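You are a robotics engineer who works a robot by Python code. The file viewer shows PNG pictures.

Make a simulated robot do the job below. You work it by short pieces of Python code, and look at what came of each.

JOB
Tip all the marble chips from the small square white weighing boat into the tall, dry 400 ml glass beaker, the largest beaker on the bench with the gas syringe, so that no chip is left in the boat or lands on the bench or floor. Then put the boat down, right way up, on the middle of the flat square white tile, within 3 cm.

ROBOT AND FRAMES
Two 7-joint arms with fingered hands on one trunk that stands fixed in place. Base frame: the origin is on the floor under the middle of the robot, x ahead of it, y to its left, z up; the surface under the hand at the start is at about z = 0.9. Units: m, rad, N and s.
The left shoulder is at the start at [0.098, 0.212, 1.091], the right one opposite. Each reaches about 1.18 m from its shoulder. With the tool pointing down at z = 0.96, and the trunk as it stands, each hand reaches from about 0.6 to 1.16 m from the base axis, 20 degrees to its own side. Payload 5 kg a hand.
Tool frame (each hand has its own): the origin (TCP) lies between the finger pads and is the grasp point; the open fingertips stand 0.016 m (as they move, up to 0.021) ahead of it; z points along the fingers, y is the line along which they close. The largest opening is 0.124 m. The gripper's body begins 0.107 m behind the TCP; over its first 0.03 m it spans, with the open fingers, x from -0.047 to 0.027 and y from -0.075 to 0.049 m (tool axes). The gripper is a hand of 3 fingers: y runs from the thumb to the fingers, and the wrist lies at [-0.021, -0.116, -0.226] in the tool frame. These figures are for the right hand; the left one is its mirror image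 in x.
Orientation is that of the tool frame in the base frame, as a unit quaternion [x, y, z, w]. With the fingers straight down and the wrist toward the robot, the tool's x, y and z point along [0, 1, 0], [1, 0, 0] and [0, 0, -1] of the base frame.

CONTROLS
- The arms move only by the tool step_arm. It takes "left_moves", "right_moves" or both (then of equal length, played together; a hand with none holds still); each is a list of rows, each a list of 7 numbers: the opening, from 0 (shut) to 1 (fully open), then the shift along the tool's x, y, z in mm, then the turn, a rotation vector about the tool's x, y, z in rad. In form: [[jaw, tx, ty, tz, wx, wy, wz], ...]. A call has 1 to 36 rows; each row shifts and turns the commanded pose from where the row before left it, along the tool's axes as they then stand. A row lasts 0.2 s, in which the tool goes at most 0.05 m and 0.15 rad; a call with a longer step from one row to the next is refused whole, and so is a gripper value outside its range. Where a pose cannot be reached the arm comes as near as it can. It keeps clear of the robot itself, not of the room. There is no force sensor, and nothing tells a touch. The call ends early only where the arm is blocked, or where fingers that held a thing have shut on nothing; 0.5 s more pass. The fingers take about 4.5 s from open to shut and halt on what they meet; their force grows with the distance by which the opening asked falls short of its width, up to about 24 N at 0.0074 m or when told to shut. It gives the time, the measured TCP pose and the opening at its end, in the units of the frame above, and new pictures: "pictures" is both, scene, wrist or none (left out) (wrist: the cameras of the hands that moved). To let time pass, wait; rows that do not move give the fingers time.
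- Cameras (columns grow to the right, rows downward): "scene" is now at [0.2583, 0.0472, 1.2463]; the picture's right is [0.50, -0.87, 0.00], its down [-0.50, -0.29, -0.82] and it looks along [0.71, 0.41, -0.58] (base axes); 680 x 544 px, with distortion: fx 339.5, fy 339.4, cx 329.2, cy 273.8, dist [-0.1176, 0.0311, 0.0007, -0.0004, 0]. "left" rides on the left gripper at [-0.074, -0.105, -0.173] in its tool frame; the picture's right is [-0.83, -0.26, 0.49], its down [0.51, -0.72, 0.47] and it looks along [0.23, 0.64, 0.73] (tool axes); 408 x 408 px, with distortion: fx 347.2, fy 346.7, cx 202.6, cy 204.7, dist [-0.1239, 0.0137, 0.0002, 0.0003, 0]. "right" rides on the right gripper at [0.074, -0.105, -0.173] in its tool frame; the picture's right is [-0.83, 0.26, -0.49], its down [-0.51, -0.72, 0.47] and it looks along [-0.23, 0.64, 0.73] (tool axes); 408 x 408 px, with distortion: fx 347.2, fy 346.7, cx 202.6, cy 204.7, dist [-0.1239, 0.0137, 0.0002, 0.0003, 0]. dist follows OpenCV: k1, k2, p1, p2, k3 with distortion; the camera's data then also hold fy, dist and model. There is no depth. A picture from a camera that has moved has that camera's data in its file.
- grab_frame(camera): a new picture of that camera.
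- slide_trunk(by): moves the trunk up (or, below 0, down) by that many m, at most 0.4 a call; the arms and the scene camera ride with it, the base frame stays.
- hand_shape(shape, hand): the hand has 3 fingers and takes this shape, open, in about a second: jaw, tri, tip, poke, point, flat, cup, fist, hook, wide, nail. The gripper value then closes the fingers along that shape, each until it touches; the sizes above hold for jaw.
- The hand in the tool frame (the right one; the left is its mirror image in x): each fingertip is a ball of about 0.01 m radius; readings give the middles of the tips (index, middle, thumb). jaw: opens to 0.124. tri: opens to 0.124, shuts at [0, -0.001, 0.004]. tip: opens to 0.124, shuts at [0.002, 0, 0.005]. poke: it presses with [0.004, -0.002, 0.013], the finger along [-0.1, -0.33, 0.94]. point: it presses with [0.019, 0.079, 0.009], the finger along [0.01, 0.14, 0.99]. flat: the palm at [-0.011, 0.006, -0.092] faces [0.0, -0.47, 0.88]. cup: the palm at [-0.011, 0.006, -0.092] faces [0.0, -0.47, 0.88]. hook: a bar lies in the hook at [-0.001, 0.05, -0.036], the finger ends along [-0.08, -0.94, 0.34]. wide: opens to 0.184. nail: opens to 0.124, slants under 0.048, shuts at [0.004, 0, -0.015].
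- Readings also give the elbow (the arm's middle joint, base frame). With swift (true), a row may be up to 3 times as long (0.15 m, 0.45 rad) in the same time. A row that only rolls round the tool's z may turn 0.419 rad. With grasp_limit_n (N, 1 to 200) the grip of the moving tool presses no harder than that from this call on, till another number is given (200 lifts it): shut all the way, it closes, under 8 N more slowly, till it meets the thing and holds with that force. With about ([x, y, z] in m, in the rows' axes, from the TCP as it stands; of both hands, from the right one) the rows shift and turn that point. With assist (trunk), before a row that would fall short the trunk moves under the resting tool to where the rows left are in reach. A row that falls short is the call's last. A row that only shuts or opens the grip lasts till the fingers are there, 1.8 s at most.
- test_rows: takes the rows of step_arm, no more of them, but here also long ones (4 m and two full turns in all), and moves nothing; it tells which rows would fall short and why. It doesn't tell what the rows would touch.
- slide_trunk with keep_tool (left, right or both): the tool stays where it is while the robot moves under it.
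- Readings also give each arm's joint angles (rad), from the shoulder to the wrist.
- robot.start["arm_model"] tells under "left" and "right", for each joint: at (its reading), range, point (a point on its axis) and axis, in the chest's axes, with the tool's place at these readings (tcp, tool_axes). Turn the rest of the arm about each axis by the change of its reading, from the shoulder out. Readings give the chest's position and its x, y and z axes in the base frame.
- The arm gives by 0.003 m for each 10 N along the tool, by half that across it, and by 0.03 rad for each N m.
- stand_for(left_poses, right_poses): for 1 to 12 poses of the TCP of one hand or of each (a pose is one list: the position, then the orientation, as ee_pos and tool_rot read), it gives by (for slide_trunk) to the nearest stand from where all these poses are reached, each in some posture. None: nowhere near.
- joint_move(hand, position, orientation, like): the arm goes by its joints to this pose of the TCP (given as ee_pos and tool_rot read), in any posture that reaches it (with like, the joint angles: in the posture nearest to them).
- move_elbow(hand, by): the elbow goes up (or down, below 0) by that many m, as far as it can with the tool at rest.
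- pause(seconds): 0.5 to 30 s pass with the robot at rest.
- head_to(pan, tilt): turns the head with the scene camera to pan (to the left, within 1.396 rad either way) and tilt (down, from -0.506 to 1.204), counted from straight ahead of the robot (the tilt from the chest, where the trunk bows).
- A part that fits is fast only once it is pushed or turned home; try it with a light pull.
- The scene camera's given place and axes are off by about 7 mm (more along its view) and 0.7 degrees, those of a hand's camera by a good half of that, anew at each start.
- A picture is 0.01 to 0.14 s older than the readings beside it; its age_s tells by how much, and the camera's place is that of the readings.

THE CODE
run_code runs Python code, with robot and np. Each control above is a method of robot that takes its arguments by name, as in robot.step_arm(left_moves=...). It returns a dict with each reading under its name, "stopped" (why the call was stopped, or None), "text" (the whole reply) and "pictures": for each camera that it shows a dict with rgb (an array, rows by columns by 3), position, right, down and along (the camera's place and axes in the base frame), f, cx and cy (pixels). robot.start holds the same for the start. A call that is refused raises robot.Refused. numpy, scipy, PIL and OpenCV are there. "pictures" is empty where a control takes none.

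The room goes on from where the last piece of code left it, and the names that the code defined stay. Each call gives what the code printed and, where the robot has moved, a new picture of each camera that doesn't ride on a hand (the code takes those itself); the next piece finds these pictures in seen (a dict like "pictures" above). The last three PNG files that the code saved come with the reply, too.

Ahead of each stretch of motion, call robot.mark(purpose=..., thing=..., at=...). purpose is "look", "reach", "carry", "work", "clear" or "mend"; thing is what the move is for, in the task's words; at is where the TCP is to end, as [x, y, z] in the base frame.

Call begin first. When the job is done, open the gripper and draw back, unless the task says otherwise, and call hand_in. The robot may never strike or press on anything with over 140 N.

Request:
begin()

```text
The code runs in /workdir/runs/start0.
t: 0.0
left_ee_pos: [0.6643, 0.5331, 1.2998]
left_tool_rot: [0.708, 0.707, 0.0, 0.0]
left_grip_width: 0.1236
left_shape: jaw
left_fingertips: [[-0.0088, 0.0716, 0.004], [0.0162, 0.071, 0.0052], [-0.0003, -0.0724, 0.0022]]
left_joint angles: [2.285, 1.086, -0.602, 1.534, 1.276, -2.011, 0.26]
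left_elbow: [0.3381, 0.6237, 1.1424]
right_ee_pos: [0.7565, -0.0594, 1.2923]
right_tool_rot: [0.707, 0.707, 0.0, 0.0]
right_grip_width: 0.1237
right_shape: jaw
right_fingertips: [[0.0088, 0.0715, 0.0035], [-0.0157, 0.0717, 0.0058], [0.0004, -0.073, 0.0023]]
right_joint angles: [2.428, 0.428, -0.915, 1.569, 1.152, -2.011, 0.92]
right_elbow: [0.5258, -0.3806, 1.2154]
trunk travel left (down, up): [-0.28, 0.283]
chest position: [0.0804, 0.0003, 1.1018]
chest axes: [[0.81, 0.0, -0.5865], [0.0, 1.0, 0.0], [0.5865, 0.0, 0.81]]
head pan, tilt: [0.524, 0.618]
at 0 s; pictures: scene
```

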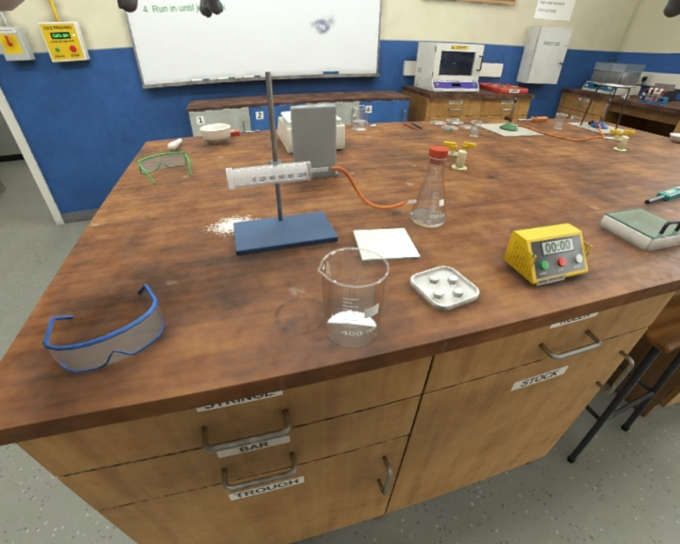

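```python
from PIL import Image
import cv2
print(robot.start.keys())
print(robot.start['arm_model'])
r=robot.grab_frame(camera='scene')
S=r['pictures']['scene']
print({k:v for k,v in S.items() if k!='rgb'})
im=Image.fromarray(S['rgb']); im.crop((300,200,520,360)).resize((1320,960),Image.LANCZOS).save('a.png')
L=robot.grab_frame(camera='left')['pictures']['left']
R_=robot.grab_frame(camera='right')['pictures']['right']
print({k:v for k,v in L.items() if k!='rgb'})
print({k:v for k,v in R_.items() if k!='rgb'})
Image.fromarray(L['rgb']).resize((816,816),Image.LANCZOS).save('l.png')
Image.fromarray(R_['rgb']).resize((816,816),Image.LANCZOS).save('r.png')
```

```text
dict_keys(['stopped', 'text', 't', 'left_ee_pos', 'left_tool_rot', 'left_grip_width', 'left_shape', 'left_fingertips', 'left_joint angles', 'left_elbow', 'right_ee_pos', 'right_tool_rot', 'right_grip_width', 'right_shape', 'right_fingertips', 'right_joint angles', 'right_elbow', 'trunk travel left (down, up)', 'chest position', 'chest axes', 'head pan, tilt', 'pictures', 'arm_model'])
{'left': {'at': [2.28533, 1.08525, -0.60144, 1.53467, 1.27618, -2.0101, 0.25918], 'range': [[-1.15192, 2.96706], [-0.40143, 2.56563], [-2.56563, 2.56563], [0.03491, 2.51327], [-2.86234, 2.86234], [-2.00713, 2.00713], [-3.00197, 3.00197]], 'point': [[0.02, 0.1279, 0.0], [0.02, 0.2117, 0.0], [0.0706, 0.3387, 0.0439], [0.1828, 0.6254, 0.1804], [0.1745, 0.6247, 0.326], [0.1297, 0.555, 0.6146], [0.1822, 0.555, 0.5985]], 'axis': [[0.0, -1.0, 0.0], [-0.6553, 0.0, 0.7554], [-0.3525, -0.8845, -0.3058], [0.9216, -0.3847, 0.0504], [0.1494, 0.232, -0.9612], [-0.075, -0.9666, -0.2449], [-0.9559, -0.0002, 0.2938]], 'slides': [False, False, False, False, False, False, False], 'tcp': [0.3557, 0.5337, 0.4999], 'tool_axes': [[-0.0003, 1.0, -0.0001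], [0.8099, 0.0003, 0.5866], [0.5866, 0.0001, -0.8099]]}, 'right': {'at': [2.42793, 0.42708, -0.9142, 1.56835, 1.15174, -2.0101, 0.91961], 'range': [[-1.15192, 2.96706], [-0.40143, 2.56563], [-2.56563, 2.56563], [0.03491, 2.51327], [-2.86234, 2.86234], [-2.00713, 2.00713], [-3.00197, 3.00197]], 'point': [[0.02, -0.128, 0.0], [0.02, -0.2117, 0.0], [0.1055, -0.2712, 0.0987], [0.2962, -0.384, 0.3524], [0.2829, -0.2972, 0.4688], [0.2093, -0.0811, 0.6638], [0.2619, -0.0811, 0.6477]], 'axis': [[0.0, -1.0, 0.0], [0.756, 0.0, -0.6546], [0.5958, -0.4142, 0.688], [-0.7643, -0.5556, 0.3273], [-0.2452, 0.7198, 0.6494], [0.2338, -0.6061, 0.7602], [0.9558, 0.0001, -0.294]], 'slides': [False, False, False, False, False, False, False], 'tcp': [0.4353, -0.0597, 0.5491], 'tool_axes': [[0.0, 1.0, 0.0001], [0.81, 0.0, 0.5864], [0.5864, 0.0001, -0.81]]}}
{'position': array([0.2583, 0.0472, 1.2463]), 'right': array([ 0.4994, -0.8664,  0.    ]), 'down': array([-0.5015, -0.2891, -0.8154]), 'along': array([ 0.7065,  0.4072, -0.5788]), 'f': 339.5, 'cx': 329.2, 'cy': 273.8, 'fy': 339.4, 'dist': array([-0.1176,  0.0311,  0.0007, -0.0004,  0.    ]), 'model': 'radial', 'age_s': 0.036}
{'position': array([0.558 , 0.4601, 1.472 ]), 'right': array([-0.2616, -0.8304, -0.4919]), 'down': array([-0.7207,  0.5071, -0.4726]), 'along': array([ 0.6419,  0.231 , -0.7311]), 'f': 347.2, 'cx': 202.6, 'cy': 204.7, 'fy': 346.7, 'dist': array([-0.1239,  0.0137,  0.0002,  0.0003,  0.    ]), 'model': 'radial', 'age_s': 0.029}
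{'position': array([0.6523, 0.0146, 1.4651]), 'right': array([ 0.2603, -0.8304,  0.4927]), 'down': array([-0.7224, -0.5062, -0.4712]), 'along': array([ 0.6406, -0.2333, -0.7316]), 'f': 347.2, 'cx': 202.6, 'cy': 204.7, 'fy': 346.7, 'dist': array([-0.1239,  0.0137,  0.0002,  0.0003,  0.    ]), 'model': 'radial', 'age_s': 0.038}
at 0 s; pictures: a.png, l.png, r.png
```

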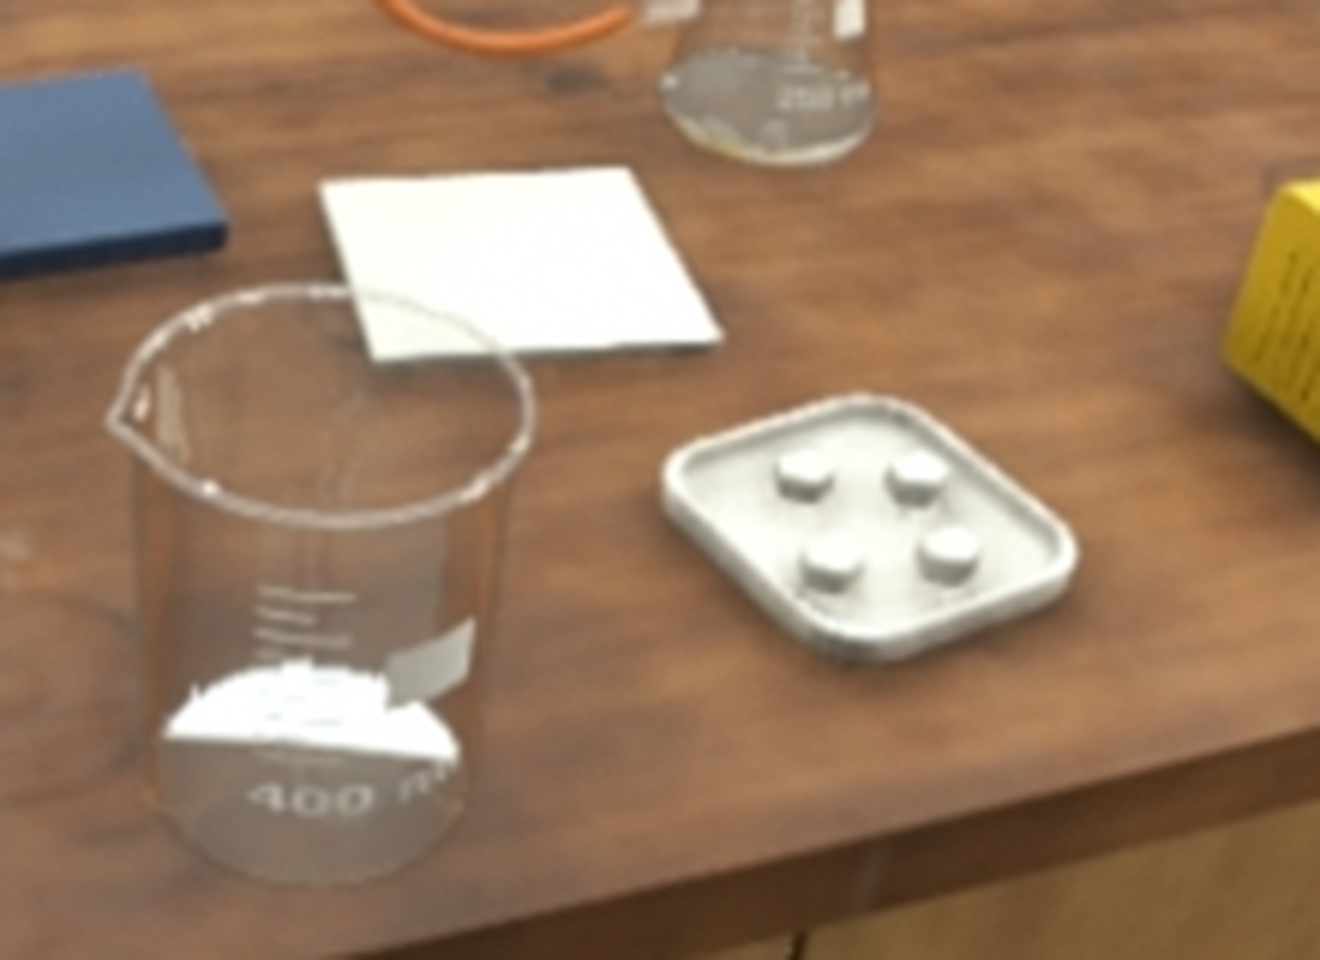

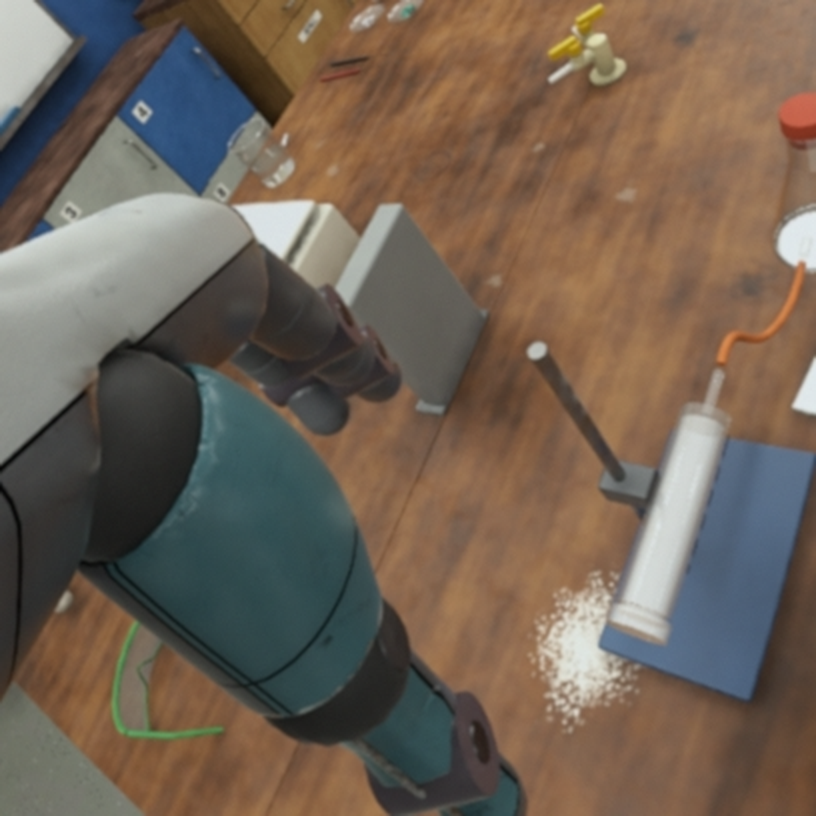

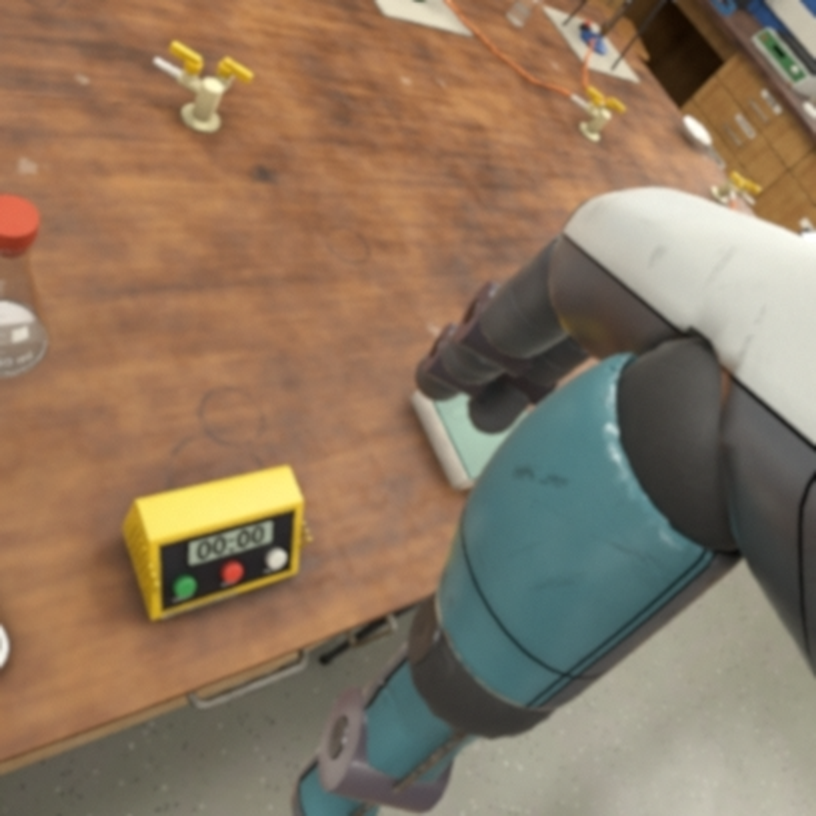

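```python
from scipy.spatial.transform import Rotation as Rot
def K(c): return np.array([[c['f'],0,c['cx']],[0,c.get('fy',c['f']),c['cy']],[0,0,1.]])
def ray(c,u,v):
    p=cv2.undistortPointsIter(np.array([[[u,v]]],float),K(c),np.array(c['dist'],float),None,None,(cv2.TERM_CRITERIA_COUNT|cv2.TERM_CRITERIA_EPS,100,1e-9))[0,0]
    d=p[0]*np.array(c['right'])+p[1]*np.array(c['down'])+np.array(c['along']); return d/np.linalg.norm(d)
def onz(c,u,v,z):
    d=ray(c,u,v);o=np.array(c['position']);return o+d*(z-o[2])/d[2]
def proj(c,P):
    P=np.atleast_2d(P)-np.array(c['position']);M=np.array([c['right'],c['down'],c['along']])
    Q=P@M.T
    return cv2.projectPoints(Q,np.zeros(3),np.zeros(3),K(c),np.array(c['dist'],float))[0][:,0]
def tri(obs):
    A=np.zeros((3,3));b=np.zeros(3)
    for c,u,v in obs:
        d=ray(c,u,v);M=np.eye(3)-np.outer(d,d);A+=M;b+=M@np.array(c['position'])
    P=np.linalg.solve(A,b)
    return P,[np.round(proj(c,P)[0]-[u,v],1) for c,u,v in obs]
np.set_printoptions(precision=4,suppress=True)
def crop(c,box,s,fn):
    im=Image.fromarray(c['rgb']).crop(box); im=im.resize((im.width*s,im.height*s),Image.BICUBIC); im.save(fn)
print('green btn',tri([(S,545,265),(R_,92,293.5)]))
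print('red btn',tri([(S,562.5,262),(R_,116,286)]))
print('white btn',tri([(S,579,259),(R_,137.5,279)]))
print('rod top',tri([(S,268,73),(L,268.5,175)]))
print('base corner',tri([(S,236,251),(L,375,348)]))
print('base corner',tri([(S,233.5,223),(L,300,322)]))
print('tile corner',tri([(S,353.3,230.5),(L,396.3,203.5)]))
print('tap',tri([(S,459,168),(L,303.5,35),(R_,100.5,58.5)]))
def a2s(x,y): return 300+(x+.5)/6-.5,200+(y+.5)/6-.5
for z in (0.9,0.91):
  print(z)
  for n,p in dict(t1=(320,185),t2=(628,168),t3=(724,340),t4=(373,362),b1=(660,480),b2=(865,395),b3=(1080,550),b4=(865,635),bk=(312,885)).items():
    print(n,onz(S,*a2s(*p),z))
crop(S,(400,255,490,320),14,'a.png')
crop(S,(305,235,405,355),9,'b.png')
```

```text
green btn (array([ 0.8423, -0.039 ,  0.9379]), [array([-2.4, -0.7]), array([2.2, 1.5])])
red btn (array([ 0.8713, -0.0678,  0.9372]), [array([-2.5, -0.7]), array([2.2, 1.5])])
white btn (array([ 0.8994, -0.0958,  0.9372]), [array([-2.9, -0.7]), array([2.4, 1.6])])
rod top (array([0.7801, 0.4703, 1.205 ]), [array([ 0.3, -0.2]), array([-0.1,  0.6])])
base corner (array([0.6441, 0.4698, 0.9134]), [array([ 1.6, -0.5]), array([-0.4,  2.2])])
base corner (array([0.7254, 0.5521, 0.9162]), [array([ 1.4, -0.5]), array([-0.4,  2. ])])
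tile corner (array([0.8315, 0.3194, 0.9088]), [array([-0.1,  0. ]), array([ 0. , -0.1])])
tap (array([1.3724, 0.2135, 0.9127]), [array([-0.1,  0.6]), array([ 0.6, -0.2]), array([-0.1, -1.1])])
0.9
t1 [0.8466 0.3273 0.9   ]
t2 [0.9161 0.2355 0.9   ]
t3 [0.8188 0.1685 0.9   ]
t4 [0.7504 0.2605 0.9   ]
b1 [0.7356 0.1615 0.9   ]
b2 [0.8103 0.1204 0.9   ]
b3 [0.7634 0.0466 0.9   ]
b4 [0.6967 0.0911 0.9   ]
bk [0.5473 0.1787 0.9   ]
0.91
t1 [0.8297 0.3192 0.91  ]
t2 [0.8971 0.23   0.91  ]
t3 [0.8026 0.165  0.91  ]
t4 [0.7362 0.2543 0.91  ]
b1 [0.7218 0.1582 0.91  ]
b2 [0.7944 0.1183 0.91  ]
b3 [0.7489 0.0466 0.91  ]
b4 [0.684  0.0899 0.91  ]
bk [0.5389 0.1749 0.91  ]
at 0 s; pictures: a.png, b.png
```

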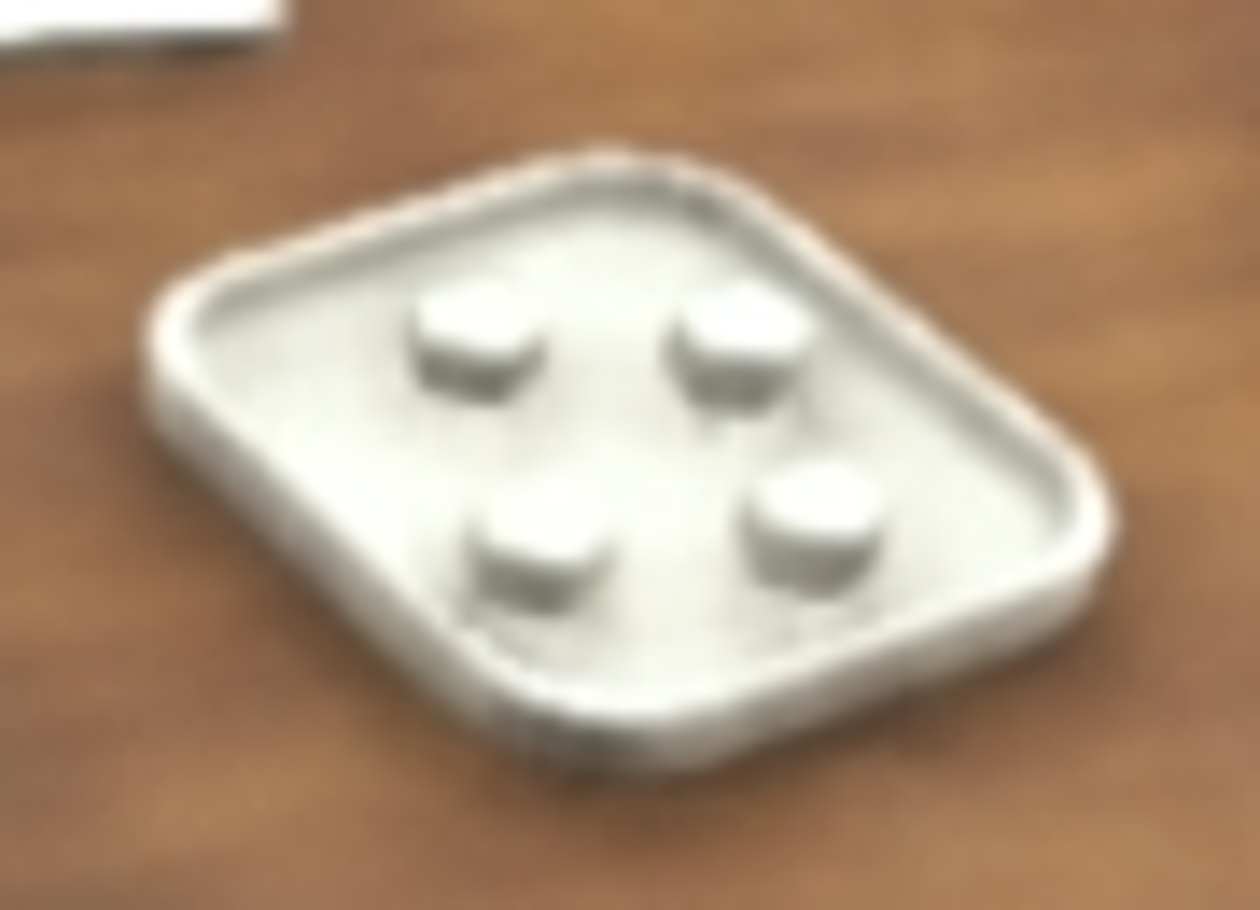

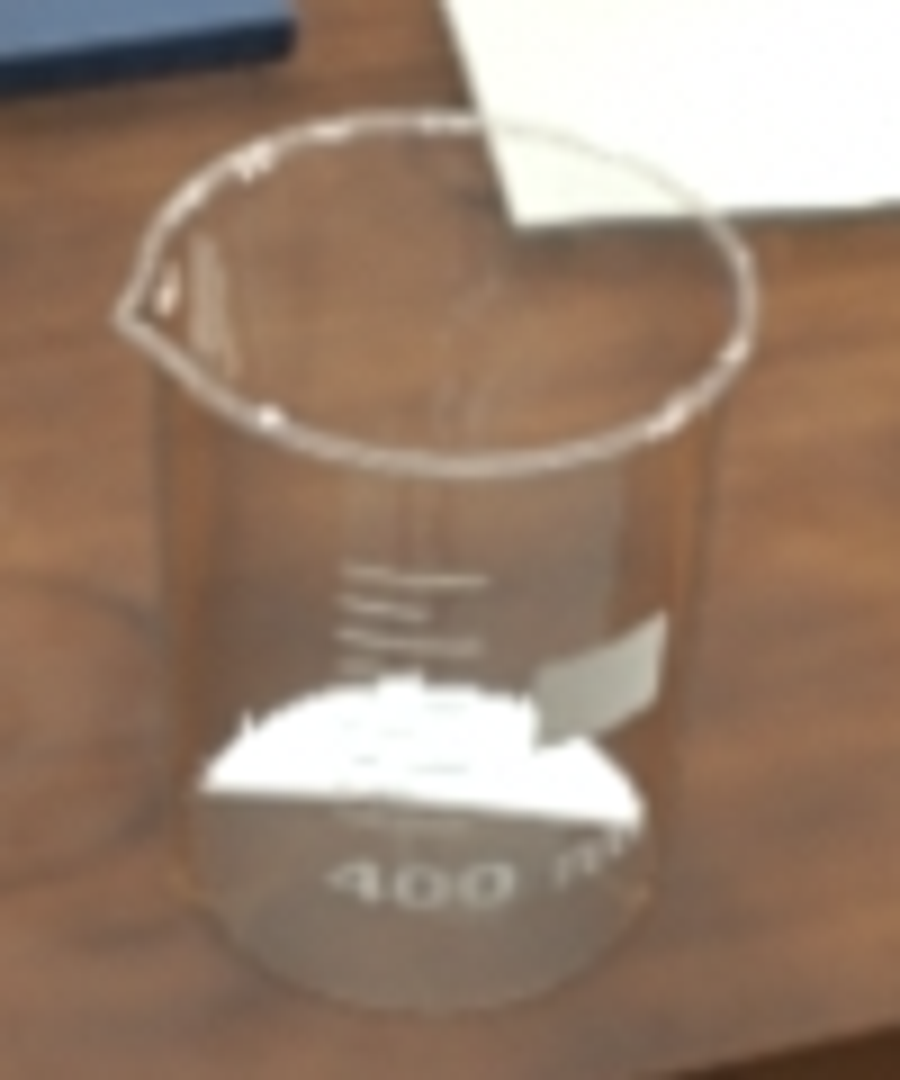

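```python
from scipy.optimize import least_squares
def c2s(box,s): return lambda x,y:(box[0]+(x+.5)/s-.5,box[1]+(y+.5)/s-.5)
f=c2s((305,235),9)
rim=[(150,250),(190,200),(250,160),(330,130),(430,120),(530,133),(620,160),(700,207),(745,265),(750,310),(735,355),(670,420),(580,455),(480,468),(380,458),(270,418)]
bot=[(215,940),(270,980),(350,1005),(430,1012),(520,998),(590,963),(635,915)]
def circ(P):
    P=np.array(P)[:,:2];A=np.c_[2*P,np.ones(len(P))];s=np.linalg.lstsq(A,(P**2).sum(1),rcond=None)[0]
    r=np.sqrt(s[2]+s[0]**2+s[1]**2);return s[:2],r,np.std(np.linalg.norm(P-s[:2],axis=1))
for z in (0.9,0.905): print('bot',z,circ([onz(S,*f(*p),z) for p in bot]))
for z in (0.99,1.0,1.01,1.02,1.03): print('rim',z,circ([onz(S,*f(*p),z) for p in rim]))
g=c2s((400,255),14)
brim=[(165,335),(210,280),(300,250),(400,213),(500,178),(610,158),(720,182),(820,255),(920,335),(1020,420),(1090,510),(1050,570),(950,610),(850,648),(750,690),(630,715),(530,695),(440,620),(340,525),(240,430)]
def rsq(P):
    P=np.array(P)[:,:2]
    def res(x):
        c,s=np.cos(x[2]),np.sin(x[2]);Q=(P-x[:2])@np.array([[c,-s],[s,c]])
        q=np.abs(Q)-(np.array([x[3],x[5]])-x[4])
        return np.linalg.norm(np.maximum(q,0),axis=1)+np.minimum(q.max(1),0)-x[4]
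    o=least_squares(res,[*P.mean(0),-0.4,0.04,0.012,0.04]);return o.x,np.degrees(o.x[2]),np.std(o.fun)
for z in (0.91,0.915,0.92): print(z,rsq([onz(S,*g(*p),z) for p in brim]))
for p in [(475,320),(740,320),(540,525),(815,500)]: print(onz(S,*g(*p),0.91))
print('edge',[onz(S,*p,0.9) for p in [(0,430),(300,372),(500,326),(679,279)]])
print('timer',[onz(S,*p,0.9) for p in [(504,260),(535,286),(588,273)]])
print('flask',onz(S,428,219,0.9))
print('base',[onz(S,*p,0.9) for p in [(337,240),(237,255)]])
crop(R_,(0,280,80,400),8,'a.png')
```

```text
bot 0.9 (array([0.5815, 0.1988]), np.float64(0.03976480937859034), np.float64(0.00014658306220035204))
bot 0.905 (array([0.5769, 0.1967]), np.float64(0.039190671212574725), np.float64(0.00014446664490031132))
rim 0.99 (array([0.6047, 0.2075]), np.float64(0.045524537020218504), np.float64(0.0006098321924609228))
rim 1.0 (array([0.5912, 0.2013]), np.float64(0.04374831630152456), np.float64(0.0005860385056696485))
rim 1.01 (array([0.5776, 0.195 ]), np.float64(0.041972095582820015), np.float64(0.0005622448188783128))
rim 1.02 (array([0.5641, 0.1888]), np.float64(0.04019587486412003), np.float64(0.0005384511320870375))
rim 1.03 (array([0.5506, 0.1825]), np.float64(0.038419654145421096), np.float64(0.0005146574452957176))
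0.91 (array([ 0.7385,  0.1034, -0.6101,  0.0445,  0.0177,  0.0451]), np.float64(-34.95464604598863), np.float64(0.000869826703442308))
0.915 (array([ 0.7313,  0.1025, -0.6101,  0.0438,  0.0174,  0.0444]), np.float64(-34.95464688625085), np.float64(0.0008568944003884064))
0.92 (array([ 0.7242,  0.1017, -0.6101,  0.0431,  0.0172,  0.0437]), np.float64(-34.95464744813194), np.float64(0.0008439620973343471))
[0.7485 0.1245 0.91  ]
[0.7651 0.0957 0.91  ]
[0.7125 0.1066 0.91  ]
[0.7333 0.0793 0.91  ]
edge [array([0.2271, 0.4627, 0.9   ]), array([0.4772, 0.2159, 0.9   ]), array([0.6918, 0.0036, 0.9   ]), array([ 1.0023, -0.2991,  0.9   ])]
timer [array([0.8901, 0.021 , 0.9   ]), array([ 0.8291, -0.0394,  0.9   ]), array([ 0.9285, -0.1322,  0.9   ])]
flask [0.9862 0.2019 0.9   ]
base [array([0.7929, 0.3368, 0.9   ]), array([0.6465, 0.4763, 0.9   ])]
at 0 s; pictures: a.png
```

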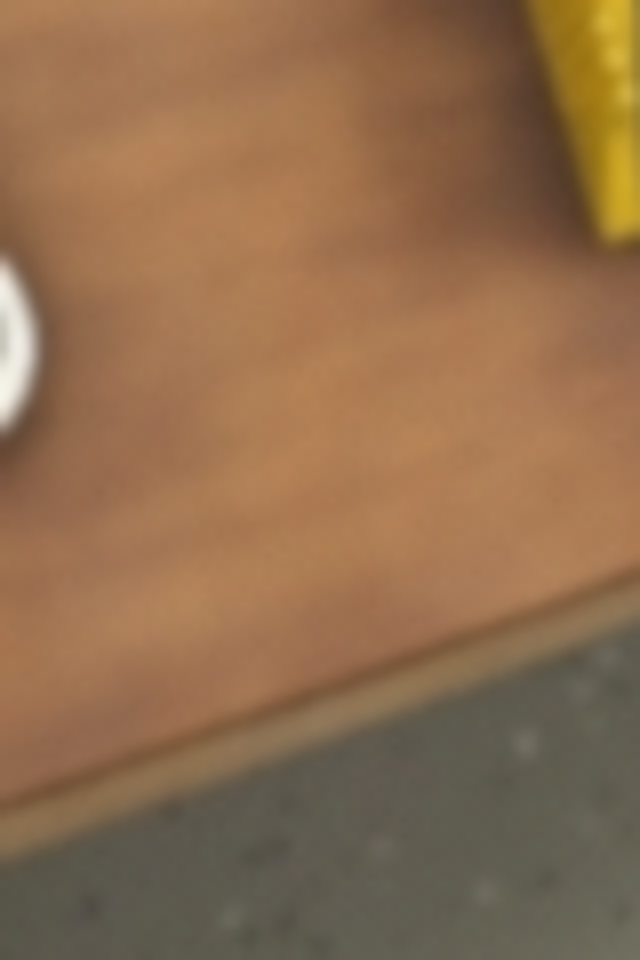

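```python
def Rdown(yaw):
    a=np.radians(yaw);y=np.array([np.cos(a),np.sin(a),0]);z=np.array([0,0,-1.]);return np.c_[np.cross(y,z),y,z]
def rows_from(p0,R0,poses):
    rows=[];p,R=np.array(p0),R0
    for (q,Q,j) in poses:
        rows.append([float(j),*map(float,R.T@(np.array(q)-p)*1000),*map(float,Rot.from_matrix(R.T@Q).as_rotvec())]);p,R=np.array(q),Q
    return rows
cp=np.array(robot.start['right_ee_pos']);cR=Rot.from_quat(robot.start['right_tool_rot']).as_matrix()
def pourR(yaw,phi,th):
    R0=Rdown(yaw);e=R0@np.array([-np.cos(np.radians(phi)),np.sin(np.radians(phi)),0])
    ax=np.cross([0,0,1],e);return Rot.from_rotvec(ax*np.radians(th)).as_matrix()@R0
AM=robot.start['arm_model']['right']
def fk(q,chest_p,chest_ax):
    T=np.eye(4);pts=[]
    for i in range(7):
        a=np.array(AM['axis'][i]);p=np.array(AM['point'][i]);Rr=Rot.from_rotvec(a/np.linalg.norm(a)*(q[i]-AM['at'][i])).as_matrix()
        pts.append(T[:3,:3]@p+T[:3,3])
        M=np.eye(4);M[:3,:3]=Rr;M[:3,3]=p-Rr@p;T=T@M
    C=np.array(chest_ax).T
    return C@(T[:3,:3]@AM['tcp']+T[:3,3])+chest_p, C@T[:3,:3]@np.array(AM['tool_axes']).T,[C@p+chest_p for p in pts]
CP,CA=np.array(robot.start['chest position']),robot.start['chest axes']
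lo,hi=np.array(AM['range']).T
def ik(p,R,q0):
    def res(q):
        a,B,_=fk(q,CP,CA);return np.r_[(a-p)*10,Rot.from_matrix(B.T@R).as_rotvec()*3,(q-q0)*0.05]
    o=least_squares(res,np.clip(q0,lo+1e-3,hi-1e-3),bounds=(lo,hi));return o.x,np.linalg.norm(o.fun[:6])
lip_t=np.array([-0.055,0.04,0.008])
for pyaw in (55,35,15):
    poses=[([0.76,0.03,1.03],Rdown(50),.9),([0.726,0.112,0.96],Rdown(55),.9),([0.726,0.112,0.92],Rdown(55),.9),([0.726,0.112,1.05],Rdown(55),.9)]
    for th in (0,20,40,60,80,100,115,130,140):
        Q=pourR(pyaw,35,th);poses.append((np.array([0.58,0.198,1.03])-Q@lip_t,Q,.9))
    print(pyaw,robot.test_rows(right_moves=rows_from(cp,cR,poses))['text'])
    q=np.array(AM['at'])
    for p,Q,_ in poses:
        q,e=ik(np.array(p),Q,q);pts=fk(q,CP,CA)[2];print(np.round(q,2),round(e,3),'elb',np.round(pts[3],2),'wr',np.round(pts[5],2),np.round(pts[6],2))
```

```text
55 every row is in reach
right fingertips at the last pose, as now bent (base frame): [[0.609, 0.26, 1.05], [0.592, 0.246, 1.037], [0.667, 0.137, 1.096]]
[ 1.98  0.47 -0.91  1.76  1.27 -1.53  0.26] 0.001 elb [ 0.53 -0.4   1.02] wr [ 0.7  -0.07  1.26] [ 0.72 -0.05  1.21]
[ 1.9   0.38 -0.99  1.81  1.18 -1.46  0.3 ] 0.0 elb [ 0.54 -0.36  0.98] wr [0.68 0.   1.19] [0.7  0.03 1.14]
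[ 1.85  0.39 -1.02  1.82  1.14 -1.42  0.29] 0.0 elb [ 0.53 -0.37  0.95] wr [0.68 0.   1.15] [0.7  0.03 1.1 ]
[ 2.02  0.34 -0.94  1.75  1.27 -1.55  0.3 ] 0.0 elb [ 0.55 -0.34  1.03] wr [0.68 0.   1.28] [0.7  0.03 1.23]
[ 2.04  0.19 -1.    2.14  1.21 -1.69  0.81] 0.001 elb [ 0.57 -0.27  1.03] wr [0.46 0.09 1.26] [0.48 0.12 1.22]
[ 2.    0.16 -0.9   1.94  1.48 -1.73  0.81] 0.0 elb [ 0.57 -0.26  1.02] wr [0.55 0.09 1.29] [0.55 0.12 1.24]
[ 1.95  0.12 -0.84  1.73  1.7  -1.78  0.83] 0.0 elb [ 0.57 -0.24  1.  ] wr [0.64 0.09 1.28] [0.63 0.12 1.24]
[ 1.9   0.07 -0.79  1.53  1.9  -1.83  0.88] 0.0 elb [ 0.56 -0.22  0.97] wr [0.72 0.09 1.25] [0.7  0.12 1.21]
[ 1.84  0.02 -0.76  1.36  2.09 -1.86  0.96] 0.0 elb [ 0.55 -0.2   0.95] wr [0.79 0.09 1.19] [0.75 0.12 1.16]
[ 1.75 -0.01 -0.73  1.23  2.26 -1.87  1.09] 0.0 elb [ 0.54 -0.18  0.91] wr [0.83 0.09 1.1 ] [0.78 0.12 1.09]
[ 1.67 -0.03 -0.71  1.18  2.39 -1.84  1.2 ] 0.0 elb [ 0.52 -0.17  0.88] wr [0.84 0.09 1.04] [0.79 0.12 1.04]
[ 1.58 -0.04 -0.7   1.18  2.51 -1.77  1.32] 0.0 elb [ 0.5  -0.17  0.84] wr [0.83 0.09 0.97] [0.79 0.12 0.98]
[ 1.5  -0.04 -0.69  1.2   2.58 -1.7   1.4 ] 0.0 elb [ 0.48 -0.17  0.81] wr [0.82 0.09 0.93] [0.78 0.12 0.95]
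35 every row is in reach
right fingertips at the last pose, as now bent (base frame): [[0.628, 0.246, 1.05], [0.608, 0.239, 1.037], [0.641, 0.111, 1.096]]
[ 1.98  0.47 -0.91  1.76  1.27 -1.53  0.26] 0.001 elb [ 0.53 -0.4   1.02] wr [ 0.7  -0.07  1.26] [ 0.72 -0.05  1.21]
[ 1.9   0.38 -0.99  1.81  1.18 -1.46  0.3 ] 0.0 elb [ 0.54 -0.36  0.98] wr [0.68 0.   1.19] [0.7  0.03 1.14]
[ 1.85  0.39 -1.02  1.82  1.14 -1.42  0.29] 0.0 elb [ 0.53 -0.37  0.95] wr [0.68 0.   1.15] [0.7  0.03 1.1 ]
[ 2.02  0.34 -0.94  1.75  1.27 -1.55  0.3 ] 0.0 elb [ 0.55 -0.34  1.03] wr [0.68 0.   1.28] [0.7  0.03 1.23]
[ 2.07  0.09 -1.05  2.12  1.06 -1.88  1.15] 0.001 elb [ 0.57 -0.22  1.05] wr [0.43 0.14 1.26] [0.46 0.16 1.22]
[ 1.97  0.1  -0.89  1.99  1.28 -1.84  1.15] 0.0 elb [ 0.57 -0.23  1.01] wr [0.51 0.11 1.29] [0.53 0.13 1.24]
[ 1.88  0.09 -0.76  1.85  1.48 -1.81  1.17] 0.0 elb [ 0.56 -0.23  0.96] wr [0.6  0.08 1.28] [0.6  0.11 1.24]
[ 1.78  0.07 -0.65  1.72  1.66 -1.78  1.2 ] 0.0 elb [ 0.55 -0.22  0.92] wr [0.68 0.05 1.25] [0.66 0.08 1.21]
[ 1.68  0.04 -0.57  1.6   1.82 -1.75  1.26] 0.0 elb [ 0.53 -0.21  0.88] wr [0.74 0.02 1.19] [0.71 0.06 1.16]
[ 1.56  0.01 -0.5   1.52  1.97 -1.7   1.33] 0.0 elb [ 0.5  -0.2   0.83] wr [0.78 0.01 1.1 ] [0.74 0.05 1.09]
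[ 1.46 -0.02 -0.45  1.48  2.07 -1.65  1.4 ] 0.0 elb [ 0.47 -0.19  0.79] wr [0.79 0.01 1.04] [0.75 0.05 1.04]
[ 1.35 -0.05 -0.42  1.47  2.16 -1.58  1.47] 0.0 elb [ 0.44 -0.17  0.76] wr [0.78 0.01 0.97] [0.75 0.05 0.98]
[ 1.28 -0.08 -0.4   1.48  2.21 -1.52  1.52] 0.0 elb [ 0.41 -0.16  0.73] wr [0.77 0.01 0.93] [0.74 0.05 0.95]
15 every row is in reach
right fingertips at the last pose, as now bent (base frame): [[0.642, 0.227, 1.05], [0.62, 0.227, 1.037], [0.608, 0.095, 1.096]]
[ 1.98  0.47 -0.91  1.76  1.27 -1.53  0.26] 0.001 elb [ 0.53 -0.4   1.02] wr [ 0.7  -0.07  1.26] [ 0.72 -0.05  1.21]
[ 1.9   0.38 -0.99  1.81  1.18 -1.46  0.3 ] 0.0 elb [ 0.54 -0.36  0.98] wr [0.68 0.   1.19] [0.7  0.03 1.14]
[ 1.85  0.39 -1.02  1.82  1.14 -1.42  0.29] 0.0 elb [ 0.53 -0.37  0.95] wr [0.68 0.   1.15] [0.7  0.03 1.1 ]
[ 2.02  0.34 -0.94  1.75  1.27 -1.55  0.3 ] 0.0 elb [ 0.55 -0.34  1.03] wr [0.68 0.   1.28] [0.7  0.03 1.23]
[ 2.17  0.02 -1.15  2.04  1.03 -2.01  1.49] 0.002 elb [ 0.58 -0.19  1.09] wr [0.42 0.19 1.26] [0.45 0.2  1.22]
[ 2.04  0.07 -0.96  2.    1.18 -1.9   1.51] 0.0 elb [ 0.57 -0.22  1.03] wr [0.49 0.13 1.29] [0.51 0.15 1.24]
[ 1.9   0.11 -0.8   1.95  1.32 -1.8   1.52] 0.0 elb [ 0.56 -0.24  0.97] wr [0.56 0.08 1.28] [0.56 0.11 1.24]
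[ 1.75  0.12 -0.65  1.9   1.46 -1.7   1.53] 0.0 elb [ 0.54 -0.25  0.91] wr [0.62 0.02 1.25] [0.62 0.06 1.21]
[ 1.59  0.11 -0.53  1.85  1.59 -1.6   1.54] 0.0 elb [ 0.51 -0.25  0.84] wr [ 0.67 -0.02  1.19] [0.66 0.03 1.16]
[ 1.43  0.07 -0.42  1.8   1.72 -1.5   1.55] 0.0 elb [ 0.46 -0.23  0.78] wr [ 0.7  -0.05  1.1 ] [0.68 0.   1.09]
[ 1.3   0.02 -0.36  1.78  1.81 -1.43  1.56] 0.0 elb [ 0.42 -0.21  0.74] wr [ 0.71 -0.05  1.04] [ 0.69 -0.    1.04]
[ 1.18 -0.04 -0.31  1.76  1.89 -1.36  1.57] 0.0 elb [ 0.38 -0.18  0.7 ] wr [ 0.7  -0.05  0.97] [0.69 0.   0.98]
[ 1.1  -0.09 -0.28  1.76  1.94 -1.31  1.58] 0.0 elb [ 0.34 -0.16  0.68] wr [ 0.69 -0.04  0.93] [0.68 0.01 0.95]
at 0 s; pictures: scene
```

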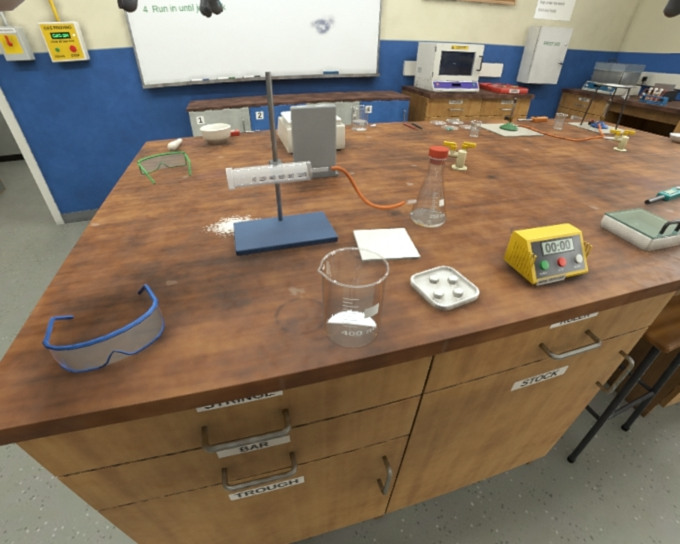

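```python
from scipy.spatial.transform import Slerp
def seg(p0,R0,j0,p1,R1,j1,n,ease=True):
    sl=Slerp([0,1],Rot.from_matrix([R0,R1]));out=[]
    for i in range(1,n+1):
        t=i/n
        if ease: t=0.5*t+0.5*(3*t*t-2*t**3)
        out.append((np.array(p0)*(1-t)+np.array(p1)*t,sl(min(t,1)).as_matrix(),j0+(j1-j0)*t))
    return out
cj=1.0
def play(poses,pictures='both',**kw):
    global cp,cR,cj,last
    r=robot.step_arm(right_moves=rows_from(cp,cR,poses),pictures=pictures,**kw)
    cp,cR,cj=np.array(poses[-1][0]),poses[-1][1],poses[-1][2];last=r
    mR=Rot.from_quat(r['right_tool_rot']).as_matrix()
    print('stopped',r['stopped'],'t',r['t']);print('pos',r['right_ee_pos'],'err',np.array(r['right_ee_pos'])-cp,'rot err',Rot.from_matrix(cR.T@mR).as_rotvec())
    for k in ('right_grip_width','right_fingertips','right_joint angles','right_elbow','chest position'): print(k,r.get(k))
    print('tips base',np.array(r['right_fingertips'])@mR.T+r['right_ee_pos'])
    return r
W1=[0.758,0.035,1.02]
robot.mark(purpose='reach',thing='weighing boat',at=[0.726,0.112,0.92])
r=play(seg(cp,cR,1.0,W1,Rdown(50),0.87,11))
S1,H1=r['pictures']['scene'],r['pictures']['right'];r1=r
crop(H1,(0,0,408,408),3,'a.png')
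```

```text
stopped None t 2.7
pos [0.7565, 0.0347, 1.0187] err [-0.0015 -0.0003 -0.0013] rot err [ 0.005  -0.0039 -0.0002]
right_grip_width 0.111
right_fingertips [[0.008, 0.0598, 0.0064], [-0.0141, 0.0626, 0.0041], [0.0001, -0.0627, 0.0053]]
right_joint angles [2.091, 0.543, -1.1, 1.775, 1.36, -1.384, 0.309]
right_elbow [0.5215, -0.4312, 1.061]
chest position [0.0805, 0.0005, 1.1022]
tips base [[ 0.7888  0.0856  1.012 ]
 [ 0.8075  0.0736  1.0143]
 [ 0.7161 -0.0133  1.0137]]
at 3 s; pictures: scene, a.png
```

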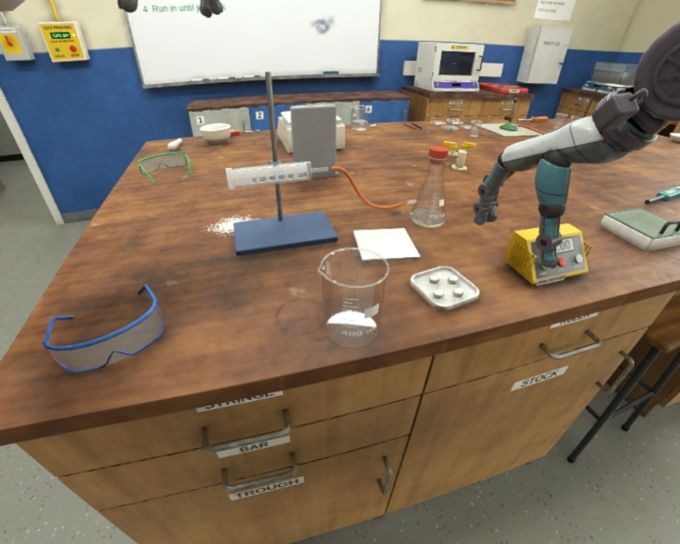

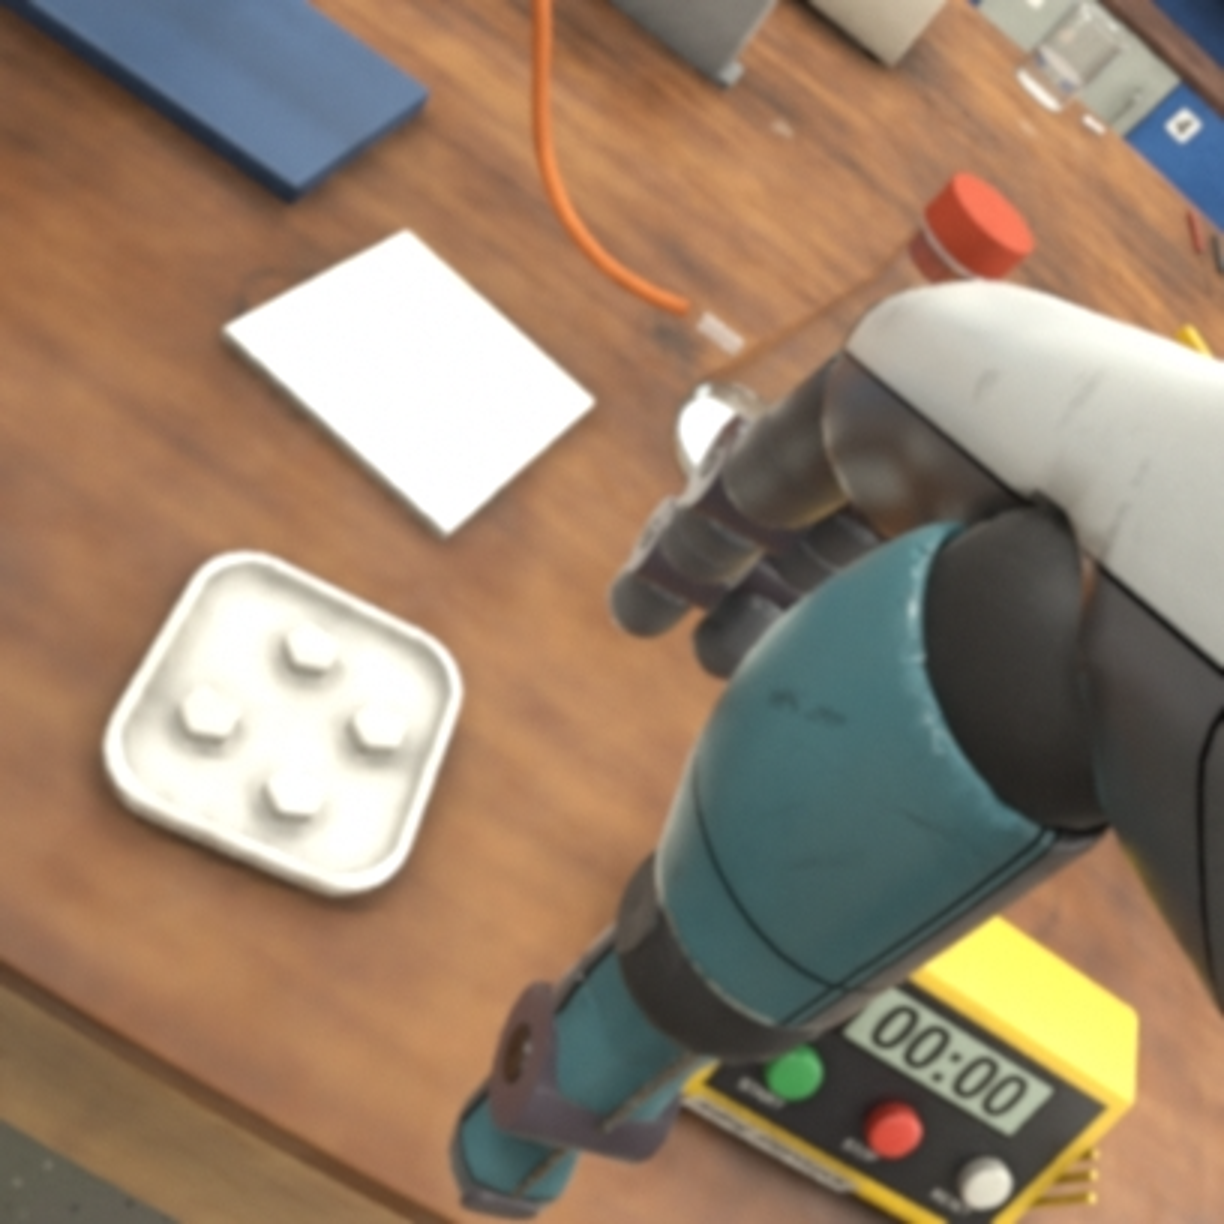

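```python
from PIL import ImageDraw
def avg(cam,n=6):
    fr=[robot.grab_frame(camera=cam)['pictures'][cam] for _ in range(n)]
    c=dict(fr[-1]);c['rgb']=np.mean([x['rgb'].astype(float) for x in fr],0).round().astype(np.uint8);return c
S1=avg('scene');H1=avg('right')
def tipsb(r): return np.array(r['right_fingertips'])@Rot.from_quat(r['right_tool_rot']).as_matrix().T+r['right_ee_pos']
def over(c,box,s,fn,balls=[],pts=[],gamma=1):
    a=(255*(c['rgb']/255.)**gamma).astype(np.uint8)
    im=Image.fromarray(a).crop(box); im=im.resize((im.width*s,im.height*s),Image.BICUBIC);d=ImageDraw.Draw(im)
    P=list(pts)
    for b in balls:
        v=b-c['position'];v/=np.linalg.norm(v);a=np.cross(v,[0,0,1]);a/=np.linalg.norm(a);bb=np.cross(v,a)
        P+=[b+0.01*(np.cos(t)*a+np.sin(t)*bb) for t in np.linspace(0,6.28,30)]+[b]
    if len(P):
      for u,v in proj(c,np.array(P)):
        x,y=(u+.5-box[0])*s-.5,(v+.5-box[1])*s-.5;d.ellipse((x-1.5,y-1.5,x+1.5,y+1.5),fill='red')
    im.save(fn)
over(S1,(460,180,600,295),9,'a.png',balls=tipsb(r1),gamma=0.7)
over(H1,(130,160,290,408),5,'b.png',balls=tipsb(r1),gamma=0.7)
over(H1,(25,175,165,310),8,'c.png',gamma=2.5)
print(S1['position'],S1['along'],H1['position'])
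```

```text
[0.2583 0.0474 1.2466] [ 0.7064  0.4071 -0.579 ] [0.6339 0.0012 1.1928]
at 3 s; pictures: a.png, b.png, c.png
```

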